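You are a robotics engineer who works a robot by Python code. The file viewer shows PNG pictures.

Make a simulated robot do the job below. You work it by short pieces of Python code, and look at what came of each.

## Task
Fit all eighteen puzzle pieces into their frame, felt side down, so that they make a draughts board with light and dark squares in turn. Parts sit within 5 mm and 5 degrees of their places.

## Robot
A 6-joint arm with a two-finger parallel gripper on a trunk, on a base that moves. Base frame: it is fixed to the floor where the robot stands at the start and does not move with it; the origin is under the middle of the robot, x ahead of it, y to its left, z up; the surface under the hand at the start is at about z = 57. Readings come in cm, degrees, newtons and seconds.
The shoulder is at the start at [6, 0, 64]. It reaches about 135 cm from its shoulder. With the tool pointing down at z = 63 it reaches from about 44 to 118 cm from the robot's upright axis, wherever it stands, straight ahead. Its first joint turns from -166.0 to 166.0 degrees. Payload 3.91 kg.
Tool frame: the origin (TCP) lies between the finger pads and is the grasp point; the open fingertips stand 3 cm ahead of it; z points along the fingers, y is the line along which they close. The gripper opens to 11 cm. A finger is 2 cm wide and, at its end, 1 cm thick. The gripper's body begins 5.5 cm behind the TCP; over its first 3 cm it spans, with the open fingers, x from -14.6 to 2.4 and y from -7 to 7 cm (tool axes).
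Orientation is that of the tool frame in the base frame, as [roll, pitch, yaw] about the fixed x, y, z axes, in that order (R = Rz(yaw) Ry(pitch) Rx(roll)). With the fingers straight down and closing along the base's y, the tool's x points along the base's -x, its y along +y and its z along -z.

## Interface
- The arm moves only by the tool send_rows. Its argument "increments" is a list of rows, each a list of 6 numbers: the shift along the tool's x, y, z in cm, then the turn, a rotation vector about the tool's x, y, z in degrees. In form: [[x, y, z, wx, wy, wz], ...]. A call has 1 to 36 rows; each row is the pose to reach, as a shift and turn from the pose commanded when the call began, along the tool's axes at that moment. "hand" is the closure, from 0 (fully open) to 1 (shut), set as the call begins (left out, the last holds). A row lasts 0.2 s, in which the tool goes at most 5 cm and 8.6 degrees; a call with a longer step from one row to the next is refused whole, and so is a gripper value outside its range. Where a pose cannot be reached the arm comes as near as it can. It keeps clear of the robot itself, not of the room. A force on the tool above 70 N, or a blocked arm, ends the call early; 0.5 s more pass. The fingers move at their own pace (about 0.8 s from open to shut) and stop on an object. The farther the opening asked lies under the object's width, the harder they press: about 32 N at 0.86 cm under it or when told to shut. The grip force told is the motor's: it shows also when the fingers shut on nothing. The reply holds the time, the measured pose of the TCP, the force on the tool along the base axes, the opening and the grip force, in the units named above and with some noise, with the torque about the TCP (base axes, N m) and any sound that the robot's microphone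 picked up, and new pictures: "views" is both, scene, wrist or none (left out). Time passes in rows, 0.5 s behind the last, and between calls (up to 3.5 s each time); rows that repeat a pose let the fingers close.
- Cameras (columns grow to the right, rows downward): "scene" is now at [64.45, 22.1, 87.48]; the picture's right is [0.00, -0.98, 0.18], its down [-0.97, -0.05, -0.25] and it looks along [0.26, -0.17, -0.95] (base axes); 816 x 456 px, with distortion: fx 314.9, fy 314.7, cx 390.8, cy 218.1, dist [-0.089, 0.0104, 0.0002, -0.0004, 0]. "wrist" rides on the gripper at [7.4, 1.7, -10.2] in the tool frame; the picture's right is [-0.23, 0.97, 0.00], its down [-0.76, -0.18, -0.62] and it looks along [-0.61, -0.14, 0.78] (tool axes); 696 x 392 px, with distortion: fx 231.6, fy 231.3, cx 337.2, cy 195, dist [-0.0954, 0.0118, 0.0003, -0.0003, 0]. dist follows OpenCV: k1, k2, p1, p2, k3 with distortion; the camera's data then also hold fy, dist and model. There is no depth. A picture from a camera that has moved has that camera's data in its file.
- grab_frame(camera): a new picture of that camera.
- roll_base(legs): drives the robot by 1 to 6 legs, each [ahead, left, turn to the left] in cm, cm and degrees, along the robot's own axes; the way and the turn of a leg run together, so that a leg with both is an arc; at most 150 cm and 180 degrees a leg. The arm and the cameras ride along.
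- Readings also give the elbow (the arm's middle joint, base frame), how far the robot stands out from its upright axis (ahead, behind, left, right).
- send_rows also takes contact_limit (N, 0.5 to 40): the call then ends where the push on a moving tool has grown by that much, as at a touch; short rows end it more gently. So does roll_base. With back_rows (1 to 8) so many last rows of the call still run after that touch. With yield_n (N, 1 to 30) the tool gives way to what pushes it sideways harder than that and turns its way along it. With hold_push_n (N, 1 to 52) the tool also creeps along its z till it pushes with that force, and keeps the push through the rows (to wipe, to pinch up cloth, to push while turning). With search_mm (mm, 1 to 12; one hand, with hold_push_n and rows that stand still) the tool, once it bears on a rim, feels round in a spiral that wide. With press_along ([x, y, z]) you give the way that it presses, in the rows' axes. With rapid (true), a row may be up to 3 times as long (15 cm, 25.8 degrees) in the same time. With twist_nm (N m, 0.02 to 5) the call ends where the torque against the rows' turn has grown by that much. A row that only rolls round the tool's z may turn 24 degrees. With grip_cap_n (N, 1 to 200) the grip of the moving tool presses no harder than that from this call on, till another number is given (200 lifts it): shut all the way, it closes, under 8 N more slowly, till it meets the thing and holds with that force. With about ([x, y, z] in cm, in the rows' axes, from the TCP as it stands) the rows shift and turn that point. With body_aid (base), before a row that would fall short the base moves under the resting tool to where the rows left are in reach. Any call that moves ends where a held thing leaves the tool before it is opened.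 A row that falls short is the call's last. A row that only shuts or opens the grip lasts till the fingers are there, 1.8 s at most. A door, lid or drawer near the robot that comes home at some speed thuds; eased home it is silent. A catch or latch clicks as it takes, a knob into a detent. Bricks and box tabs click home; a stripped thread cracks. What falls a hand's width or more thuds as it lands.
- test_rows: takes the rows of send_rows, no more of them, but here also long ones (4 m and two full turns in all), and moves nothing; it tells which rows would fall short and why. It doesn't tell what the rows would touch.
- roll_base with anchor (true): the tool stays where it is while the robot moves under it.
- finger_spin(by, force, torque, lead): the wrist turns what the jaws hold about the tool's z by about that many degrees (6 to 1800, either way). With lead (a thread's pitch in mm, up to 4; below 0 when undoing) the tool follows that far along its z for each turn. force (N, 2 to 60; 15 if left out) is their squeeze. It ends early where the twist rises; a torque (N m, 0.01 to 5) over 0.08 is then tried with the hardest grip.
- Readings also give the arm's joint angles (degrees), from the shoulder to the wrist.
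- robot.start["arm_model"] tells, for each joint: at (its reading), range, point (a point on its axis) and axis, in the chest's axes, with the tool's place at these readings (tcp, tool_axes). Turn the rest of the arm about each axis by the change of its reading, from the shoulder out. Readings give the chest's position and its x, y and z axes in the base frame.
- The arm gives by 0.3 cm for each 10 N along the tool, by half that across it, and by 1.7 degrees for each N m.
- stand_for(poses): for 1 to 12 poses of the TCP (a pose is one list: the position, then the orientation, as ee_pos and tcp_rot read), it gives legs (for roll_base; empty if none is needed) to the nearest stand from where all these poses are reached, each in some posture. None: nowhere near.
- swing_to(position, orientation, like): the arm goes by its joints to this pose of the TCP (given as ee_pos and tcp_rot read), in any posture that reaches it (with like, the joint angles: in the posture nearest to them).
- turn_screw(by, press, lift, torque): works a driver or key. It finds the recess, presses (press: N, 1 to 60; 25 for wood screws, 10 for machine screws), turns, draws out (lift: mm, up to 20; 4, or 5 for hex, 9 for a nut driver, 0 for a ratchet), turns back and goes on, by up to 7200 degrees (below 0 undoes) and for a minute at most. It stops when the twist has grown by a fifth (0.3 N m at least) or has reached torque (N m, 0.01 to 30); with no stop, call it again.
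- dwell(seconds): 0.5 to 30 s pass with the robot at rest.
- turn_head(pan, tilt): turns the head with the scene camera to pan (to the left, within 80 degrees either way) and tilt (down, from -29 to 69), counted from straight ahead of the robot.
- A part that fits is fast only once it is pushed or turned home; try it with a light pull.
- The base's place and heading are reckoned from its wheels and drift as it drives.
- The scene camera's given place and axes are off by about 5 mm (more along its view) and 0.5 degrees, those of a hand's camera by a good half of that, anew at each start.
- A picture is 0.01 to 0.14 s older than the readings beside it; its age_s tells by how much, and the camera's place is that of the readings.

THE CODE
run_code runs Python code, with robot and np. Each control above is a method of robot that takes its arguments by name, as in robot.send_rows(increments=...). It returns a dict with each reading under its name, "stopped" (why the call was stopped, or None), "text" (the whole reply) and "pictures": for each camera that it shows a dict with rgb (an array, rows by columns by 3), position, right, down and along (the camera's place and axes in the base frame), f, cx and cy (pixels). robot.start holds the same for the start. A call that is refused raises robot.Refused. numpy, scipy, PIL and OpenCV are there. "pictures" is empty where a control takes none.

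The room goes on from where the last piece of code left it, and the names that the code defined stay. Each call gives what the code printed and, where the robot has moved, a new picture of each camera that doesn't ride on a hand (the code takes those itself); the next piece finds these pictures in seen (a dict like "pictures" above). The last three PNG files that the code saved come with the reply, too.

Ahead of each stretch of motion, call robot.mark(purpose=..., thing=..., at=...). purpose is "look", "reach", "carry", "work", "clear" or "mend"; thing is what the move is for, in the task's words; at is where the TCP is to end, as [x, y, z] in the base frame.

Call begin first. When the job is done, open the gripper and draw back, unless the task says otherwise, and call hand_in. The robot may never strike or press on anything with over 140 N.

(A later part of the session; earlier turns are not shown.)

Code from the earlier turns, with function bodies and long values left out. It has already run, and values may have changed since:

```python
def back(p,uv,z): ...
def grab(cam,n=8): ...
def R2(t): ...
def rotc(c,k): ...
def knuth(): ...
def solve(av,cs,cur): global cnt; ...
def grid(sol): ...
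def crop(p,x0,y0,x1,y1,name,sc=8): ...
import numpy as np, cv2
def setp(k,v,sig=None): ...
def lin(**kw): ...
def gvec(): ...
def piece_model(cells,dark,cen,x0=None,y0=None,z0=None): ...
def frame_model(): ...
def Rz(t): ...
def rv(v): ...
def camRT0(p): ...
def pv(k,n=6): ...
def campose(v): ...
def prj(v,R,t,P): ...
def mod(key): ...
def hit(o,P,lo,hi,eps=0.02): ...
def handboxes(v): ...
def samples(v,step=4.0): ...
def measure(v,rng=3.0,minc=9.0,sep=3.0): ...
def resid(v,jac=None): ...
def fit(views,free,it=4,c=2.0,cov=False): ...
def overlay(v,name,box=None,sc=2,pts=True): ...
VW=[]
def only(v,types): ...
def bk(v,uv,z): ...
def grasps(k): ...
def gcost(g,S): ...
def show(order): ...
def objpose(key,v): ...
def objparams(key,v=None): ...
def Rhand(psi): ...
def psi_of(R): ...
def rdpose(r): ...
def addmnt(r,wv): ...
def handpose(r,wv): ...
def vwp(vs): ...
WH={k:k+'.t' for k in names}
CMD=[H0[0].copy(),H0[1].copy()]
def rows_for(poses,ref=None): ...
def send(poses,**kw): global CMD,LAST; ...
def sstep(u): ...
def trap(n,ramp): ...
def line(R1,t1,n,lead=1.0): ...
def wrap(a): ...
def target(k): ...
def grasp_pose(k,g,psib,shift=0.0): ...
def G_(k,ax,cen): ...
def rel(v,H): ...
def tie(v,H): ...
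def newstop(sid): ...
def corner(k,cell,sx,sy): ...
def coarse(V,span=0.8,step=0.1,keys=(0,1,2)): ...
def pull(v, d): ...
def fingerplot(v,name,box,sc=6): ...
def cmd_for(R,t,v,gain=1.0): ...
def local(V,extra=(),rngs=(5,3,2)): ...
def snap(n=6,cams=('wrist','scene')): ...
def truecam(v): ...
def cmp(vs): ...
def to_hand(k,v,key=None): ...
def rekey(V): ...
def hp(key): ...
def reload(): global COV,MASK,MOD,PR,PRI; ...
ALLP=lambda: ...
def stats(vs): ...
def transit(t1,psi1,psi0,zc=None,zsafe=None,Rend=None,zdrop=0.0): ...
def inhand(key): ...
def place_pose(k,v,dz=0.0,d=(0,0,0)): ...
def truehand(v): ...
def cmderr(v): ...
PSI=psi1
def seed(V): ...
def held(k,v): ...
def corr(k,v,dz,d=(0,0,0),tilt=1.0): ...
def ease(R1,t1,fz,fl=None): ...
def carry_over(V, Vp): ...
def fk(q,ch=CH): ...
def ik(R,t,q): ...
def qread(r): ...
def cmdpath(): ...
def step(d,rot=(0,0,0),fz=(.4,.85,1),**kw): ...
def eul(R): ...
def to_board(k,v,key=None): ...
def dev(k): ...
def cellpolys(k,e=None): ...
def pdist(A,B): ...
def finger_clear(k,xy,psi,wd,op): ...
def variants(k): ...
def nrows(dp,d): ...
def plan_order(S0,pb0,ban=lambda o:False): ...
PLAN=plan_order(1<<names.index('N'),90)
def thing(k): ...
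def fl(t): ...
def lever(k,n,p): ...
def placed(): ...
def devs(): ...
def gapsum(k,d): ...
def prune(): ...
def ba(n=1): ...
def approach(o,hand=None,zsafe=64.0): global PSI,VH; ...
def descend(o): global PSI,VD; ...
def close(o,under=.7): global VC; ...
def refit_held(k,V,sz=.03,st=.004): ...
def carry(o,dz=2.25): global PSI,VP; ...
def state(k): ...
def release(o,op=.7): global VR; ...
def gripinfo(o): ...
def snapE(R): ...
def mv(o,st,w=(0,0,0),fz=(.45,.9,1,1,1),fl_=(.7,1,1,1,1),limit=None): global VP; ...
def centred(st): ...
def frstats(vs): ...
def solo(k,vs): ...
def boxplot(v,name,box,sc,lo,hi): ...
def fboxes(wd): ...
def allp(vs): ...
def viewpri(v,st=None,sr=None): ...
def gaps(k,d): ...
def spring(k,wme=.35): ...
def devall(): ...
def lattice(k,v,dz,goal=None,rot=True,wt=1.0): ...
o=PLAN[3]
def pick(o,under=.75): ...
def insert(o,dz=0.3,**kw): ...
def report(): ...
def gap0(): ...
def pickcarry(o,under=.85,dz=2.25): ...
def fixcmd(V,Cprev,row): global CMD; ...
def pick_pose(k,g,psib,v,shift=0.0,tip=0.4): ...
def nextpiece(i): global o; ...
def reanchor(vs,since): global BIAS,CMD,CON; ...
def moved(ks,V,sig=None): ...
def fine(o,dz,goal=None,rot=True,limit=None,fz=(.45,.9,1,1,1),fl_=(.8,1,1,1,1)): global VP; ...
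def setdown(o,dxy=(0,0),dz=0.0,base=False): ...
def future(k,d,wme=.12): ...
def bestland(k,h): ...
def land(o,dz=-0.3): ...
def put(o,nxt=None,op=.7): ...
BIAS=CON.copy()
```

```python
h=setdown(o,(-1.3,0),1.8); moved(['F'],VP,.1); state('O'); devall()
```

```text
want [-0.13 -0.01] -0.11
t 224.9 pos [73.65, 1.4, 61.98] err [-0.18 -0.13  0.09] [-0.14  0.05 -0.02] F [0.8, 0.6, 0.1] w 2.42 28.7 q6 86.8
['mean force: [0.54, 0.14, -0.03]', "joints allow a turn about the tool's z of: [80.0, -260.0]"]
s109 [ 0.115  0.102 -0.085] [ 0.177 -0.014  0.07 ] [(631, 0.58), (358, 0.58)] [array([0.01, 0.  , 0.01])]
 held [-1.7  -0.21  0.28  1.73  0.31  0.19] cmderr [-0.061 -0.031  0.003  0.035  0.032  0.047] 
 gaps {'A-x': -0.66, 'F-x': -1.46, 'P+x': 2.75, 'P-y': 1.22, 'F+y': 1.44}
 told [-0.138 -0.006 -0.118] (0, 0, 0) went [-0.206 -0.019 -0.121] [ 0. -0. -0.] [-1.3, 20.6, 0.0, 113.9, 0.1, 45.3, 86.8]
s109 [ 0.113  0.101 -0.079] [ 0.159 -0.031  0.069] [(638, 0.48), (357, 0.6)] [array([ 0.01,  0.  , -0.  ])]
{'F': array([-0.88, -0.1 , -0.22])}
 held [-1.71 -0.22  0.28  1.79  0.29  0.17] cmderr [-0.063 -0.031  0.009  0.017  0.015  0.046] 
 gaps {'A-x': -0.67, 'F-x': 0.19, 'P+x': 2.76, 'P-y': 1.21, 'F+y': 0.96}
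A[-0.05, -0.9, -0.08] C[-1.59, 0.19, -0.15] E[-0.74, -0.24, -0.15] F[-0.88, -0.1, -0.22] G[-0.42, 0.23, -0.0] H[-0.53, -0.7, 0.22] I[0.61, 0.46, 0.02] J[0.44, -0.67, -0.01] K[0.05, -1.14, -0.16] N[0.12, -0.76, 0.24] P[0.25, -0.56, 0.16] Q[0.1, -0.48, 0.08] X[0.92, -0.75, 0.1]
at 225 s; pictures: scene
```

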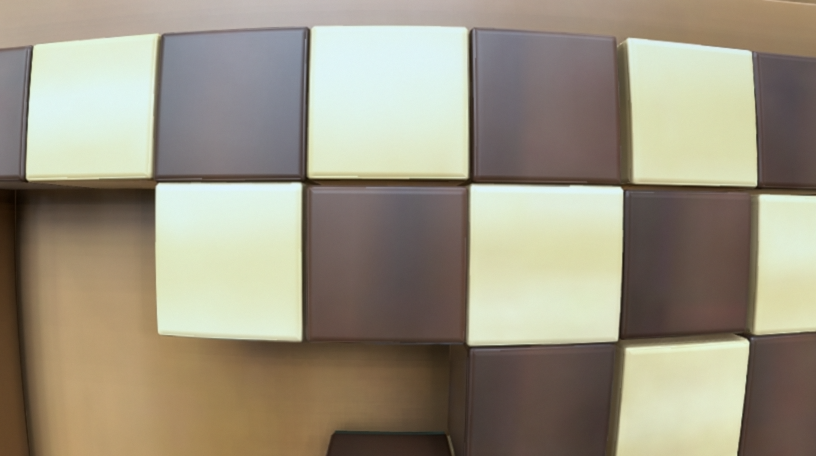

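```python
moved(['A','F','Q','H','K','E'],VP,.04); state('O'); print(spring('O')[0])
h=setdown(o,(1.3,0),-0.2)
```

```text
s109 [ 0.118  0.099 -0.082] [ 0.141 -0.028  0.098] [(642, 0.48), (356, 0.6)] [array([-0.  ,  0.01, -0.  ])]
{'A': array([-0.05, -0.9 , -0.08]), 'F': array([-0.83, -0.16, -0.2 ]), 'Q': array([ 0.18, -0.6 ,  0.23]), 'H': array([-0.41, -0.8 ,  0.28]), 'K': array([ 0.08, -1.29, -0.21]), 'E': array([-0.69, -0.33, -0.12])}
 held [-1.65 -0.28  0.3   1.77  0.28  0.18] cmderr [-0.059 -0.034  0.006  0.     0.018  0.075] 
 gaps {'A-x': -0.6, 'F-x': 0.19, 'P+x': 2.68, 'P-y': 1.13, 'F+y': 0.97}
[-0.25703332 -0.51123177  0.11143458]
 want [0.13 0.01] -0.2
t 226.3 pos [73.76, 1.53, 61.85] err [-0.12  0.    0.16] [-0.14  0.05 -0.02] F [-0.5, -1.2, 0.8] w 2.42 28.5 q6 87.0
['mean force: [-0.55, 0.43, 1.64]', "joints allow a turn about the tool's z of: [80.0, -260.0]"]
s110 [ 0.045 -0.03  -0.143] [ 0.004 -0.033  0.086] [(610, 0.47), (346, 0.64)] [array([-0.,  0., -0.])]
 held [-1.3  -0.38  0.29 -0.08  0.14  0.18] cmderr [-0.078 -0.027  0.015 -0.137  0.013  0.063] 
 gaps {'A-x': -0.25, 'F-x': 0.54, 'P+x': 2.34, 'P-y': 1.04, 'F+y': 1.07}
 told [ 0.056 -0.005 -0.201] (0, 0, 0) went [ 0.037  0.001 -0.191] [ 0.01 -0.14  0.01] [-1.3, 20.8, 0.0, 113.9, -0.1, 45.2, 87.0]
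at 226 s; pictures: scene
```

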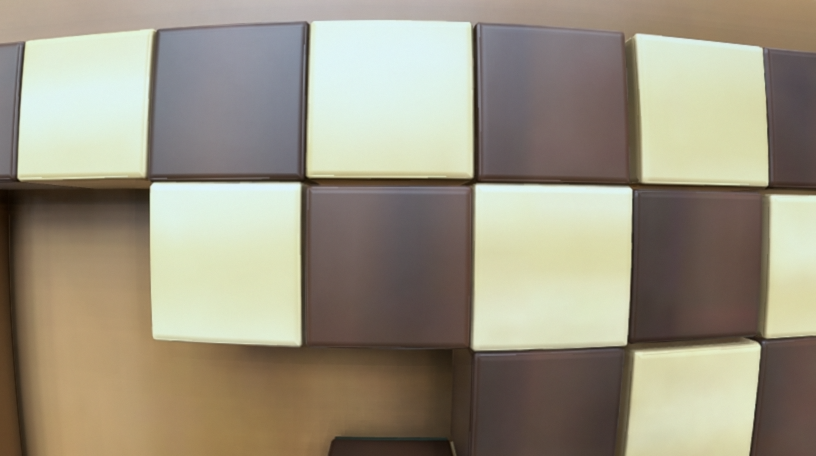

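```python
h=mv(o,(0.07,0.005,0.015),limit=10); print(future('O',h[:3]))
```

```text
t 227.5 pos [73.92, 1.55, 61.73] err [-0.03  0.02  0.02] [-0.04  0.05 -0.02] F [0.0, -0.3, 2.3] w 2.42 28.4 q6 86.9
['mean force: [-0.68, -0.43, 0.52]', "joints allow a turn about the tool's z of: [80.0, -260.0]"]
s111 [-0.021 -0.052 -0.019] [-0.035 -0.025  0.06 ] [(617, 0.47), (342, 0.61)] [array([-0.,  0.,  0.])]
 held [-0.38 -0.41  0.27 -0.06  0.2   0.19] cmderr [-0.054 -0.035  0.004 -0.077  0.029  0.037] 
 gaps {'A-x': 0.66, 'F-x': 1.47, 'P+x': 1.44, 'P-y': 1.03, 'F+y': 1.1}
 told [0.07  0.005 0.015] (0, 0, 0) went [ 0.094 -0.002  0.004] [0.01 0.06 0.03] [-1.3, 20.9, 0.0, 113.8, -0.1, 45.2, 86.9]
5.01183106277186
at 228 s; pictures: scene
```

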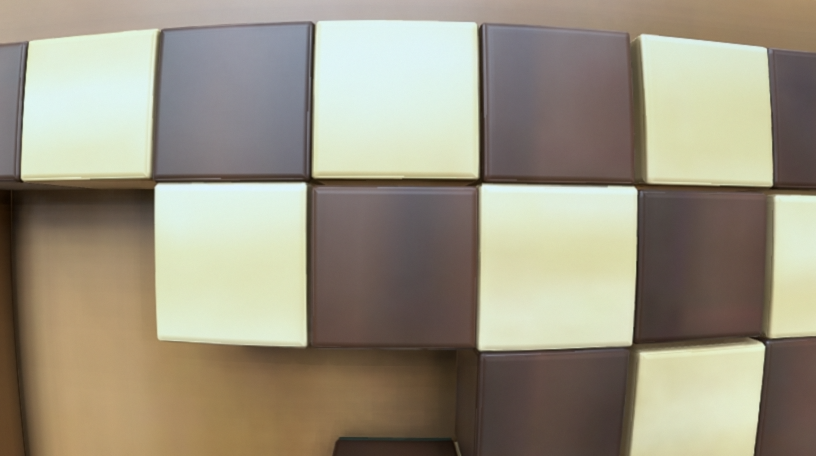

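```python
release(o); ba(); devall(); nextpiece(13)
```

```text
t 228.1 pos [73.94, 1.54, 61.77] err [-0.01  0.01  0.06] [-0.05  0.15 -0.02] F [-0.4, 0.0, -0.1] w 3.22 0.2 q6 87.0
['mean force: [-0.06, 0.1, 0.59]', "joints allow a turn about the tool's z of: [80.0, -260.0]"]
s112 [ 0.029 -0.04  -0.101] [-0.05  -0.062  0.056] [(618, 0.43), (338, 0.66)] [array([-0.01,  0.  , -0.  ])]
 placed [-0.19 -0.54  0.32] {'A-x': 0.86, 'F-x': 1.65, 'P+x': 1.21, 'P-y': 0.85, 'F+y': 1.23}
A[0.01, -0.93, -0.08] C[-1.56, 0.22, -0.13] E[-0.65, -0.32, -0.1] F[-0.74, -0.14, -0.18] G[-0.42, 0.23, 0.0] H[-0.29, -0.74, 0.36] I[0.63, 0.47, 0.04] J[0.45, -0.69, 0.03] K[0.26, -1.25, -0.19] N[0.1, -0.78, 0.24] O[-0.13, -0.49, 0.31] P[0.22, -0.55, 0.17] Q[0.27, -0.6, 0.19] X[0.92, -0.77, 0.16]
next M cat 0
t 232.3 pos [60.5, -35.63, 63.75] err [ 0.08  0.03 -0.04] [ 0.07 -0.07  0.02] F [0.1, -0.5, 0.1] w 3.22 0.1 q6 154.5
["joints allow a turn about the tool's z of: [10.0, -320.0]"]
s113 [-0.059 -0.062  0.08 ] [-0.087 -0.032 -0.038] [(629, 0.38), (0, nan)] [array([0., 0., 0.])]
s113 [-0.067 -0.063  0.086] [-0.095 -0.033 -0.054] [(629, 0.38), (0, nan)] [array([0., 0., 0.])]
cmderr [ 0.015 -0.03   0.041 -0.024 -0.103 -0.034]
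at 232 s; pictures: scene, a.png
```

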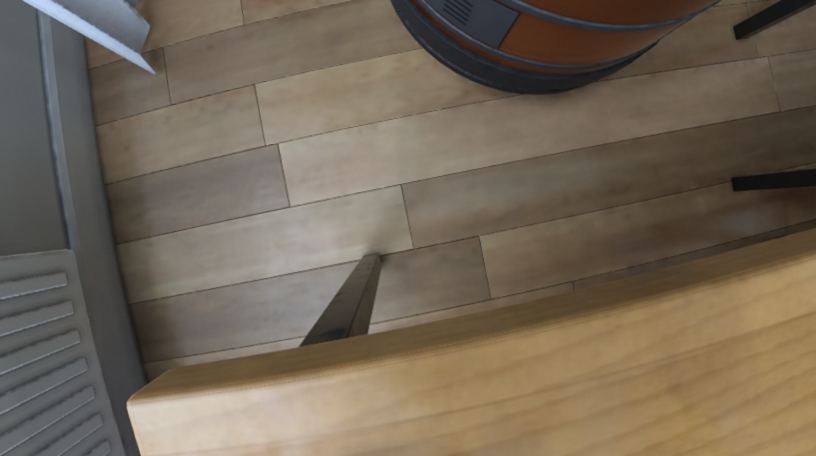

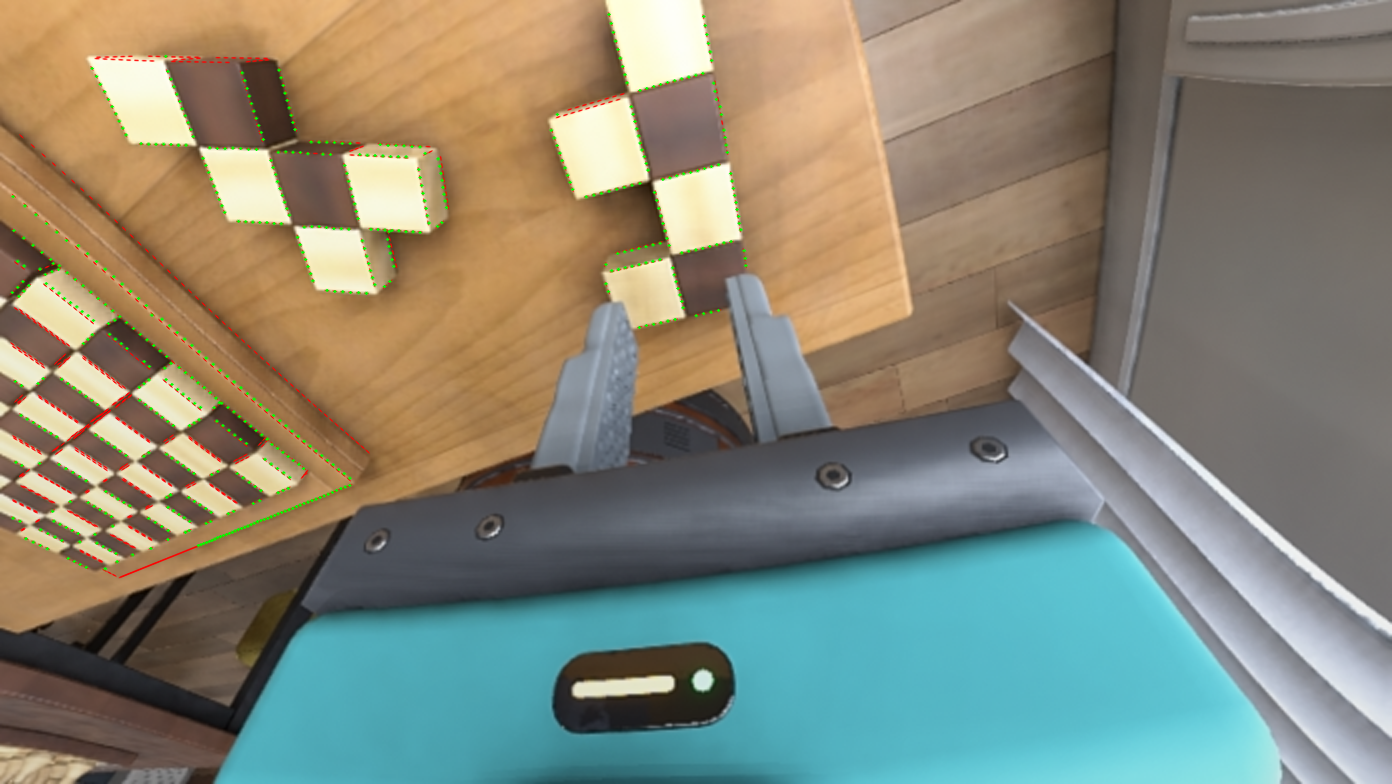

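```python
import warnings; warnings.simplefilter('ignore')
pickcarry(o,.85)
```

```text
step [-0.   0.  -3.4] [ 0.  -0.  -0.5]
t 233.8 pos [60.39, -35.82, 60.49] err [-0.03 -0.16  0.1 ] [-0.01  0.04 -0.08] F [0.1, 0.1, -0.3] w 6.52 0.2 q6 153.9
["joints allow a turn about the tool's z of: [10.0, -320.0]"]
s114 [ 0.019  0.095 -0.03 ] [-0.022 -0.064  0.01 ] [(612, 0.45), (0, nan)] [array([0., 0., 0.])]
 off (tool axes) [ 0.   -0.04  0.06] [ 0.11 -0.07  0.15]
t 234.5 pos [60.41, -35.82, 60.47] err [-0.01 -0.16  0.08] [ 0.08  0.03 -0.08] F [-0.5, -0.4, -0.1] w 5.05 26.7 q6 154.0
['mean force: [0.11, -0.12, -0.25]', "joints allow a turn about the tool's z of: [10.0, -320.0]"]
s115 [ 0.027  0.079 -0.098] [-0.056  0.005  0.012] [(592, 0.46), (0, nan)] [array([0., 0., 0.])]
 before [ -3.438   0.382  -3.621 179.843  -0.056  -0.002] 
 in hand [ -3.437   0.397  -3.613 180.74   -0.063  -0.009]
 grip centre in tool [-0.035  0.008  3.612]
Traceback (most recent call last):
  File "code99", line 2, in <module>
    pickcarry(o,.85)
    ~~~~~~~~~^^^^^^^
  File "code64", line 6, in pickcarry
    carry(o,dz); gripinfo(o); ba(); devall(); state(o['k']); print(' goal',spring(o['k'])[0].round(2))
    ~~~~~^^^^^^
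  File "code37", line 114, in carry
    tr=robot.test_rows(increments=rows_for(P))['text']; assert 'every row' in tr,tr
                                                               ^^^^^^^^^^^^^^^^^
AssertionError: would fall short: row 27 (row 27: joint 6 at its end (1 is at the shoulder); short by 1.0 cm and 192.0 degrees; another posture of the arm reaches the last pose; with body_aid the robot looks for a place from which the rows are in reach)
at 235 s; pictures: scene
```

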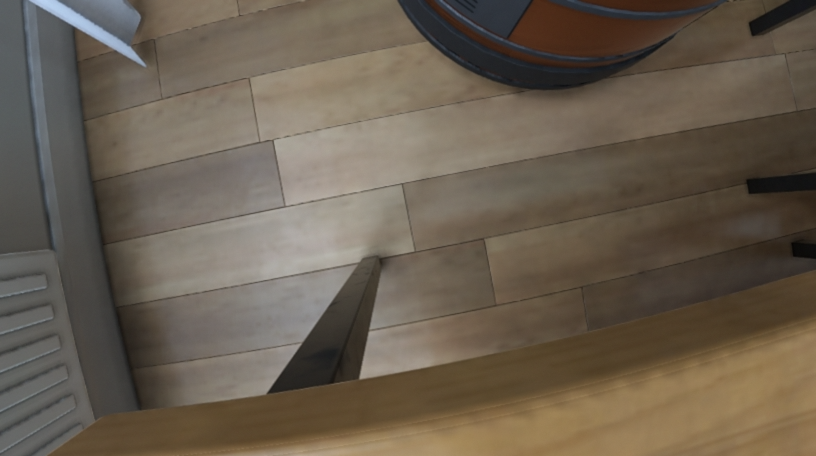

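```python
_rows_for0=rows_for
def rows_for(P):
    rows=[list(r) for r in _rows_for0(P)]; prev=np.zeros(3)
    for r in rows:
        w=np.array(r[3:],float); n=np.linalg.norm(w)
        if n>120:
            w2=w*(1-360/n)
            if np.linalg.norm(w2-prev)<np.linalg.norm(w-prev): w=w2; r[3:]=[round(float(x),4) for x in w]
        prev=w
    return rows
k=o['k']; R,t=place_pose(k,None,2.25); ps=np.radians(o['pb']+4); ps+=wrap(psi_of(R)-ps)
Rs=snapE(R); tl=inhand(WH[k])[1]; t=t+R@tl-Rs@tl
P=transit(t-BIAS,ps,PSI,zc=t[2]+3.0,zsafe=CMD[1][2]+2.6,Rend=Rs,zdrop=1.5); P.append(P[-1])
print(np.array(rows_for(P)).round(2)); print(robot.test_rows(increments=rows_for(P))['text'])
```

```text
[[   0.      0.     -0.31    0.      0.      0.  ]
 [   0.      0.     -1.17    0.      0.      0.  ]
 [   0.      0.     -2.6     0.      0.      0.  ]
 [   0.12   -0.43   -4.72    0.      0.     -2.07]
 [   0.45   -1.62   -6.      0.01    0.01   -7.71]
 [   0.9    -3.25   -6.42    0.01    0.02  -15.42]
 [   1.36   -4.94   -6.42    0.02    0.03  -23.4 ]
 [   1.82   -6.63   -6.43    0.02    0.04  -31.39]
 [   2.28   -8.32   -6.43    0.03    0.06  -39.37]
 [   2.74  -10.01   -6.43    0.03    0.07  -47.35]
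 [   3.2   -11.7    -6.43    0.04    0.08  -55.34]
 [   3.67  -13.39   -6.44    0.04    0.09  -63.32]
 [   4.13  -15.08   -6.44    0.05    0.1   -71.3 ]
 [   4.59  -16.77   -6.44    0.05    0.11  -79.28]
 [   5.05  -18.46   -6.44    0.06    0.12  -87.27]
 [   5.51  -20.15   -6.44    0.07    0.13  -95.25]
 [   5.97  -21.84   -6.45    0.07    0.14 -103.23]
 [   6.43  -23.53   -6.45    0.08    0.16 -111.22]
 [   6.9   -25.22   -6.45    0.08    0.17 -119.2 ]
 [   7.36  -26.9    -6.45    0.09    0.18 -127.18]
 [   7.82  -28.59   -6.45    0.09    0.19 -135.16]
 [   8.28  -30.28   -6.46    0.1     0.2  -143.15]
 [   8.74  -31.97   -6.46    0.1     0.21 -151.13]
 [   9.2   -33.66   -6.46    0.11    0.22 -159.11]
 [   9.66  -35.35   -6.46    0.12    0.23 -167.1 ]
 [  10.13  -37.04   -6.34    0.12    0.25 -175.08]
 [  10.57  -38.67   -6.03    0.13    0.26 -182.79]
 [  10.9   -39.87   -5.57    0.13    0.26 -188.43]
 [  11.02  -40.31   -4.96    0.13    0.27 -190.5 ]
 [  11.02  -40.31   -4.13    0.13    0.27 -190.5 ]
 [  11.02  -40.31   -3.65    0.13    0.27 -190.5 ]
 [  11.02  -40.31   -3.49    0.13    0.27 -190.5 ]
 [  11.02  -40.31   -3.46    0.13    0.27 -190.5 ]
 [  11.02  -40.31   -3.46    0.13    0.27 -190.5 ]]
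every row is in reach
at 235 s; pictures: scene
```

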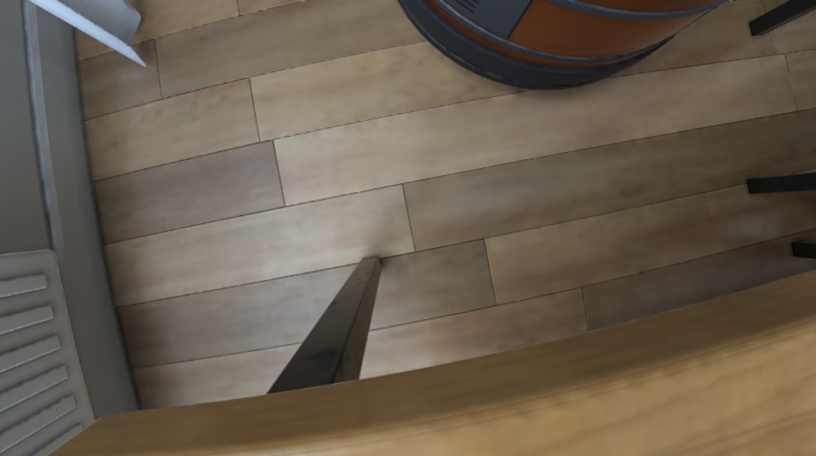

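```python
carry(o,2.25); gripinfo(o); ba(); devall(); state(o['k']); print(' goal',spring(o['k'])[0].round(2),spring(o['k'],2.5)[0].round(2)); overlay(VW[-2],'a.png',(100,0,600,280),3)
```

```text
t 241.4 pos [76.4, 2.92, 63.74] err [-0.01 -0.03 -0.06] [-0.18 -0.05 -0.08] F [0.4, 0.3, -0.5] w 5.05 26.5 q6 -0.6
["joints allow a turn about the tool's z of: [170.0, -170.0]"]
s116 [0.031 0.004 0.033] [-0.027  0.05   0.01 ] [(961, 0.35), (220, 0.49)] [array([-0.  ,  0.01,  0.02])]
 in hand [  -3.442    0.384   -3.593 -179.316   -0.113    0.146]
 held [-0.01 -0.25 -0.06 22.29 -0.23  0.2 ] cmderr [ 0.02  -0.023 -0.031 -0.204  0.    -0.07 ] 
 gaps {'F-x': 1.66, 'F-y': 1.0, 'E+y': 0.83, 'O+x': 0.68, 'O-y': 0.94, 'C+y': 1.4, 'O-x': 1.16}
 grip centre in tool [-0.029 -0.008  3.601]
A[-0.45, -0.55, 0.32] C[-1.55, 0.24, -0.14] E[-0.67, -0.25, -0.13] F[-0.76, -0.08, -0.22] G[-0.41, 0.22, -0.01] H[-0.39, -0.67, 0.35] I[0.63, 0.45, 0.02] J[0.45, -0.7, 0.03] K[0.13, -1.17, -0.19] N[0.1, -0.78, 0.24] O[-0.28, -0.33, 0.2] P[0.23, -0.55, 0.14] Q[0.21, -0.51, 0.14] X[0.91, -0.77, 0.15]
 held [-0.03 -0.23 -0.07 22.3  -0.24  0.2 ] cmderr [ 0.021 -0.022 -0.03  -0.21  -0.004 -0.071] 
 gaps {'F-x': 1.64, 'F-y': 0.99, 'E+y': 0.85, 'O+x': 0.62, 'O-y': 0.89, 'C+y': 1.4, 'O-x': 1.26}
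 goal [-0.55 -0.1   0.13] [-0.34 -0.09  0.13]
at 241 s; pictures: scene, a.png
```

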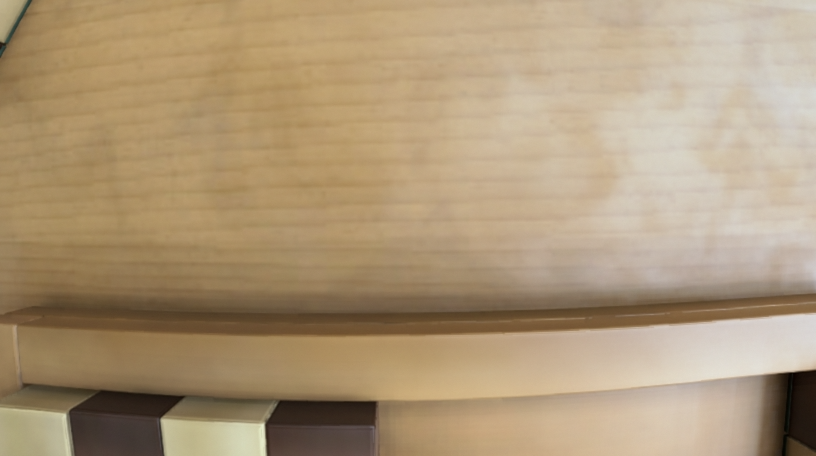

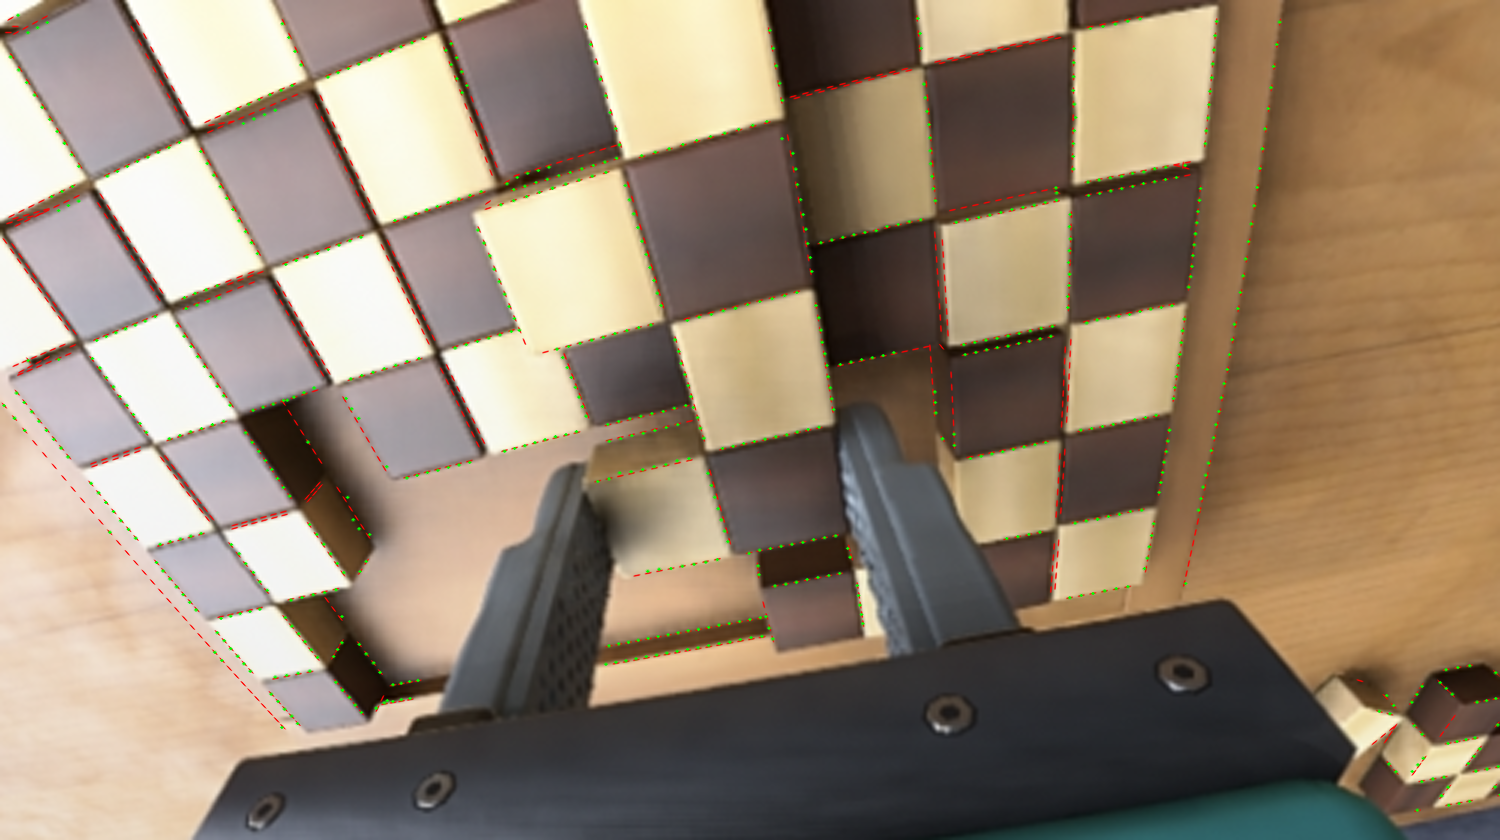

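```python
print(put(o,14))
```

```text
goal [-0.34 -0.09  0.13] step [-0.03   0.014 -1.93 ] [0. 0. 0.] -> expect [-0.34 -0.09 -0.07  3.   -0.24  0.2 ]
t 243.4 pos [76.46, 3.04, 61.9] err [0.07 0.08 0.07] [-0.02  0.05 -0.02] F [0.0, -0.2, -1.1] w 5.05 26.1 q6 -0.6
['mean force: [-0.03, 0.34, -0.16]', "joints allow a turn about the tool's z of: [170.0, -170.0]"]
s117 [-0.023 -0.086 -0.095] [-0.019 -0.012 -0.011] [(835, 0.3), (73, 0.45)] [array([-0.01,  0.  ,  0.03])]
 held [ 0.02  0.06 -0.09  2.64 -0.23  0.24] cmderr [ 0.05  -0.005 -0.029 -0.034  0.041 -0.034] 
 gaps {'F-x': 1.7, 'F-y': 1.3, 'E+y': 0.55, 'O+x': 0.57, 'O-y': 1.18, 'C+y': 1.12, 'O-x': 1.3}
 wanted [-0.03  0.01 -1.93] went [ 0.005  0.028 -1.968] [-0.01  0.04  0.02]
 landings [(np.float64(3.8), -1, 0, [-0.98, 0.13]), (np.float64(3.97), 0, 0, [0.02, 0.06]), (np.float64(4.3), -1, -1, [-1.05, -0.87])] here 3.97
 want [-0.1  0. ] -0.29
t 244.8 pos [76.32, 2.84, 61.56] err [-0.   -0.13  0.06] [ 0.08  0.06 -0.12] F [1.4, 0.5, 2.2] w 5.05 26.1 q6 -0.7
['mean force: [0.43, -0.27, 2.15]', "joints allow a turn about the tool's z of: [170.0, -170.0]"]
s118 [0.032 0.113 0.001] [-0.003 -0.094  0.052] [(882, 0.3), (58, 0.49)] [array([-0.01, -0.  ,  0.02])]
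 held [-0.77  0.21 -0.12  0.16 -0.12  0.16] cmderr [ 0.03  -0.021  0.06   0.082 -0.035 -0.071] 
 gaps {'F-x': 0.92, 'F-y': 1.48, 'E+y': 0.39, 'O+x': 1.37, 'O-y': 1.32, 'C+y': 0.98, 'O-x': 0.49}
 told [-0.065  0.015 -0.333] (0, 0, 0) went [-0.085 -0.001 -0.244] [-0.11 -0.08  0.04] [-2.4, 22.8, 0.0, 110.8, -0.1, 46.1, -0.7]
 landings [(np.float64(3.78), 0, 0, [-0.77, 0.21]), (np.float64(4.14), 0, -1, [-0.84, -0.79]), (np.float64(4.17), 1, 0, [0.23, 0.14])] here 3.78
t 245.4 pos [76.31, 3.0, 61.45] err [-0.01  0.03 -0.05] [ 0.08  0.06 -0.12] F [-0.3, -0.2, -0.1] w 5.82 0.0 q6 -0.7
['mean force: [0.19, -0.15, 0.84]', "joints allow a turn about the tool's z of: [170.0, -170.0]"]
s119 [ 0.    -0.04  -0.049] [ 0.015 -0.041  0.045] [(865, 0.31), (54, 0.47)] [array([-0.01, -0.  ,  0.02])]
 placed [-0.75  0.19 -0.11] {'F-x': 0.94, 'F-y': 1.45, 'E+y': 0.41, 'O+x': 1.34, 'O-y': 1.3, 'C+y': 1.0, 'O-x': 0.52}
A[-0.44, -0.6, 0.32] C[-1.5, 0.24, -0.11] E[-0.64, -0.22, -0.11] F[-0.75, -0.07, -0.26] G[-0.39, 0.19, -0.03] H[-0.39, -0.65, 0.35] I[0.64, 0.44, 0.02] J[0.45, -0.69, 0.02] K[0.13, -1.14, -0.18] M[-0.74, 0.21, -0.12] N[0.1, -0.77, 0.25] O[-0.3, -0.25, 0.22] P[0.23, -0.53, 0.11] Q[0.21, -0.48, 0.13] X[0.91, -0.76, 0.16]
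next B cat 0
t 250.2 pos [96.84, 33.21, 63.71] err [-0.01  0.01 -0.08] [-0.24  0.18 -0.08] F [0.9, -0.1, 0.5] w 5.82 0.1 q6 109.4
["joints allow a turn about the tool's z of: [60.0, -280.0]"]
s120 [ 0.018 -0.069  0.046] [ 0.039 -0.063  0.068] [(173, 0.34), (222, 0.41)] [array([ 0.  ,  0.01, -0.01])]
s120 [-0.003 -0.046  0.049] [ 0.022 -0.081  0.112] [(173, 0.34), (222, 0.36)] [array([ 0.01, -0.  , -0.01])]
cmderr [-0.011 -0.038 -0.034 -0.221  0.096  0.032]
True
at 250 s; pictures: scene, a.png
```

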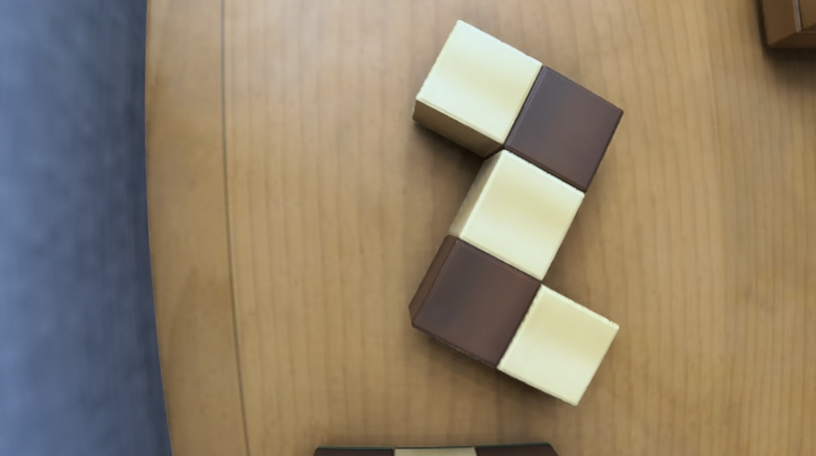

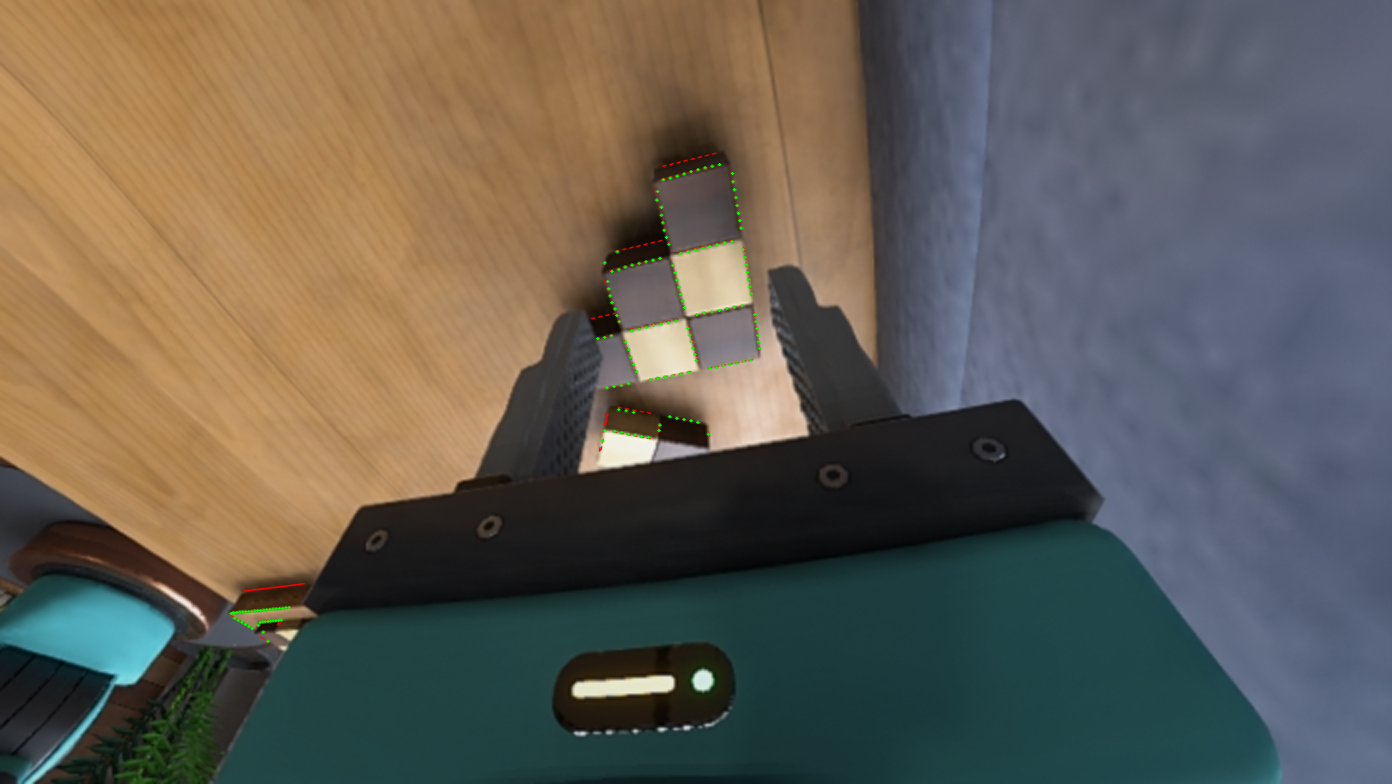

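```python
pickcarry(o,.75)
```

```text
step [-0.   0.  -3.4] [-0.   0.  -0.5]
t 251.9 pos [96.88, 33.28, 60.41] err [0.03 0.08 0.02] [-0.35  0.27 -0.08] F [-0.4, 0.1, 0.0] w 6.54 0.1 q6 109.0
["joints allow a turn about the tool's z of: [60.0, -280.0]"]
s121 [-0.048 -0.027  0.009] [ 0.043 -0.128  0.133] [(162, 0.46), (162, 0.92)] [array([ 0.  , -0.03, -0.  ])]
 off (tool axes) [-0.05  0.01  0.02] [-0.07  0.26  0.14]
t 253.0 pos [96.88, 33.23, 60.4] err [0.03 0.03 0.01] [ 0.06 -0.12  0.12] F [0.0, 0.2, -0.6] w 5.02 25.3 q6 108.8
['mean force: [0.09, -0.08, 0.19]', "joints allow a turn about the tool's z of: [60.0, -280.0]"]
s122 [-0.045 -0.04   0.004] [-0.022 -0.035 -0.08 ] [(137, 0.37), (162, 0.95)] [array([ 0.01, -0.02, -0.01])]
 before [ 0.859 -0.453 -3.651 89.876 -0.234 -0.077] 
 in hand [ 0.871 -0.44  -3.651 89.839 -0.213 -0.054]
 grip centre in tool [-0.006 -0.004  3.654]
t 258.0 pos [79.36, -2.25, 64.0] err [-0.03 -0.19  0.16] [-0.18  0.05 -0.28] F [-0.1, 0.1, -0.6] w 5.02 25.4 q6 -5.7
["joints allow a turn about the tool's z of: [170.0, -160.0]"]
s123 [ 0.045  0.018 -0.131] [0.11  0.086 0.053] [(805, 0.33), (58, 0.53)] [array([-0.01, -0.  ,  0.01])]
 in hand [ 0.863 -0.458 -3.639 89.798 -0.267  0.035]
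 held [-0.34 -1.82 -0.11 22.75 -0.25  0.21] cmderr [ 0.011 -0.176  0.025 -0.074  0.133 -0.227] 
 gaps {'O-x': 0.92, 'M+y': 2.89, 'w+x': 1.33}
 grip centre in tool [ 0.002 -0.022  3.641]
A[-0.44, -0.6, 0.32] C[-1.49, 0.25, -0.11] E[-0.64, -0.21, -0.11] F[-0.75, -0.06, -0.25] G[-0.39, 0.19, -0.03] H[-0.39, -0.64, 0.35] I[0.65, 0.44, 0.01] J[0.45, -0.7, 0.01] K[0.12, -1.14, -0.18] M[-0.74, 0.21, -0.1] N[0.1, -0.77, 0.25] O[-0.31, -0.26, 0.23] P[0.23, -0.53, 0.11] Q[0.21, -0.47, 0.14] X[0.91, -0.76, 0.16]
 held [-0.33 -1.82 -0.12 22.75 -0.25  0.21] cmderr [ 0.01  -0.176  0.025 -0.076  0.131 -0.229] 
 gaps {'O-x': 0.94, 'M+y': 2.89, 'w+x': 1.32}
 goal [ 0.33 -0.03  0.16]
at 258 s; pictures: scene, a.png
```

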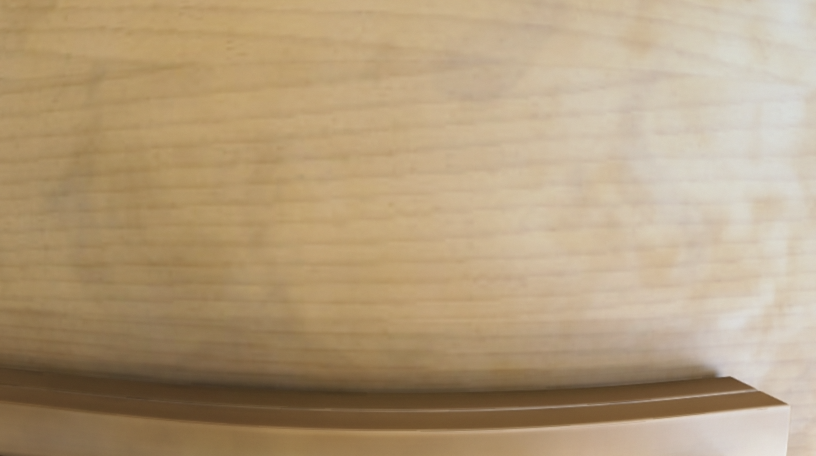

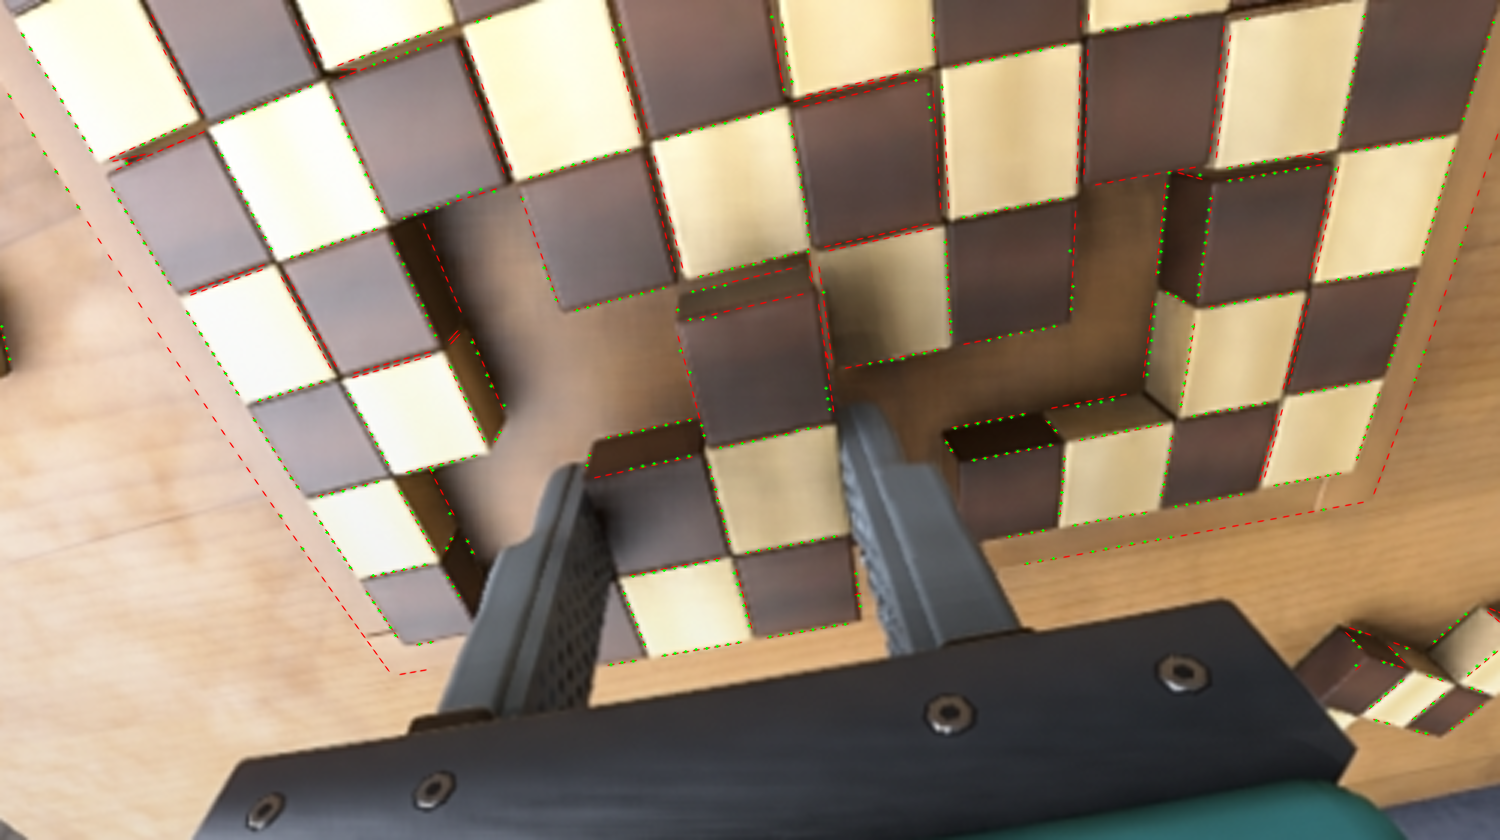

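```python
h=insert(o,goal=(0.2,-0.2,0.0))
```

```text
goal [ 0.2 -0.2  0. ] step [ 0.045  0.162 -1.976] [0. 0. 0.] -> expect [ 0.2  -0.2  -0.12  3.   -0.25  0.21]
t 260.0 pos [79.35, -2.09, 61.86] err [-0.08 -0.04 -0.02] [-0.13  0.04 -0.1 ] F [-0.3, 0.9, -0.2] w 5.02 25.6 q6 -5.6
['mean force: [-0.07, 0.11, -0.75]', "joints allow a turn about the tool's z of: [170.0, -160.0]"]
s124 [ 0.039 -0.016  0.004] [0.113 0.001 0.051] [(918, 0.38), (0, nan)] [array([0., 0., 0.])]
 held [-0.4  -0.56 -0.12  2.69 -0.25  0.23] cmderr [-0.045 -0.056 -0.02  -0.017  0.043 -0.045] 
 gaps {'O-x': 0.87, 'M+y': 1.63, 'w+x': 1.39}
 wanted [ 0.05  0.16 -1.98] went [-0.015  0.125 -2.006] [ 0.    0.02 -0.  ]
at 260 s; pictures: scene
```

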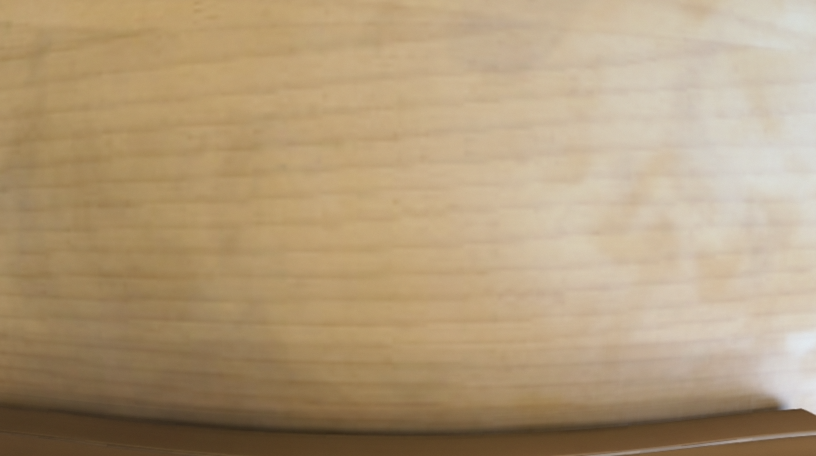

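```python
h=setdown(o,(1.25,0.4),-0.2); print(future('B',h[:3]))
```

```text
want [0.12 0.05] -0.29
t 261.4 pos [79.44, -2.0, 61.59] err [-0.06  0.04  0.03] [-0.12 -0.06 -0.1 ] F [-0.4, -0.6, -0.4] w 5.02 25.4 q6 -5.6
['mean force: [-0.03, -0.25, -0.22]', "joints allow a turn about the tool's z of: [170.0, -160.0]"]
s125 [ 0.047 -0.056 -0.027] [0.104 0.086 0.058] [(886, 0.41), (0, nan)] [array([0., 0., 0.])]
 held [ 0.62 -0.13 -0.11 -0.32 -0.26  0.21] cmderr [-0.009 -0.018 -0.002 -0.019  0.028 -0.039] 
 gaps {'O-x': 1.89, 'M+y': 1.21, 'w+x': 0.37}
 told [ 0.062  0.013 -0.319] (0, 0, 0) went [ 0.098  0.05  -0.301] [ 0.   -0.02 -0.01] [1.6, 25.2, 0.0, 106.8, 0.0, 47.9, -5.6]
2.891708305894761
at 261 s; pictures: scene
```

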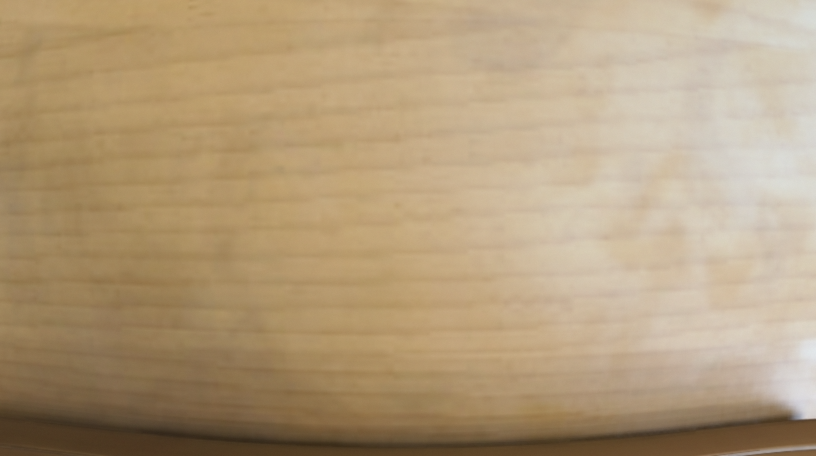

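```python
release(o); ba(); devall()
o=PLAN[15]; o['tip']=1.2; approach(o); overlay(VH[0],'a.png')
```

```text
t 262.0 pos [79.55, -2.08, 61.47] err [ 0.05 -0.04 -0.09] [-0.13  0.04 -0.1 ] F [0.6, 0.2, -0.4] w 5.73 0.1 q6 -5.6
['mean force: [0.06, -0.04, -0.24]', "joints allow a turn about the tool's z of: [170.0, -160.0]"]
s126 [0.008 0.009 0.062] [0.119 0.041 0.05 ] [(897, 0.36), (0, nan)] [array([0., 0., 0.])]
 placed [ 0.25  0.   -0.08] {'O-x': 1.52, 'M+y': 1.1, 'w+x': 0.76}
A[-0.44, -0.59, 0.32] B[0.25, 0.01, -0.08] C[-1.48, 0.26, -0.09] E[-0.64, -0.2, -0.11] F[-0.75, -0.05, -0.25] G[-0.38, 0.19, -0.04] H[-0.39, -0.63, 0.35] I[0.65, 0.45, 0.01] J[0.44, -0.71, 0.0] K[0.12, -1.13, -0.18] M[-0.73, 0.23, -0.12] N[0.1, -0.77, 0.25] O[-0.33, -0.23, 0.24] P[0.24, -0.55, 0.07] Q[0.21, -0.46, 0.14] X[0.92, -0.76, 0.16]
t 265.0 pos [93.62, 21.85, 63.73] err [-0.1   0.04 -0.06] [-0.22 -0.04  0.02] F [0.1, -0.2, -0.1] w 5.73 0.0 q6 40.9
["joints allow a turn about the tool's z of: [130.0, -210.0]"]
s127 [ 0.103 -0.033  0.015] [-0.043 -0.034 -0.035] [(570, 0.3), (11, 0.13)] [array([ 0.01,  0.  , -0.01])]
s127 [ 0.083 -0.042 -0.015] [-0.083 -0.028 -0.001] [(570, 0.3), (11, 0.11)] [array([-0.  ,  0.01,  0.  ])]
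cmderr [-0.013 -0.002 -0.077 -0.306 -0.072  0.019]
at 265 s; pictures: scene, a.png
```

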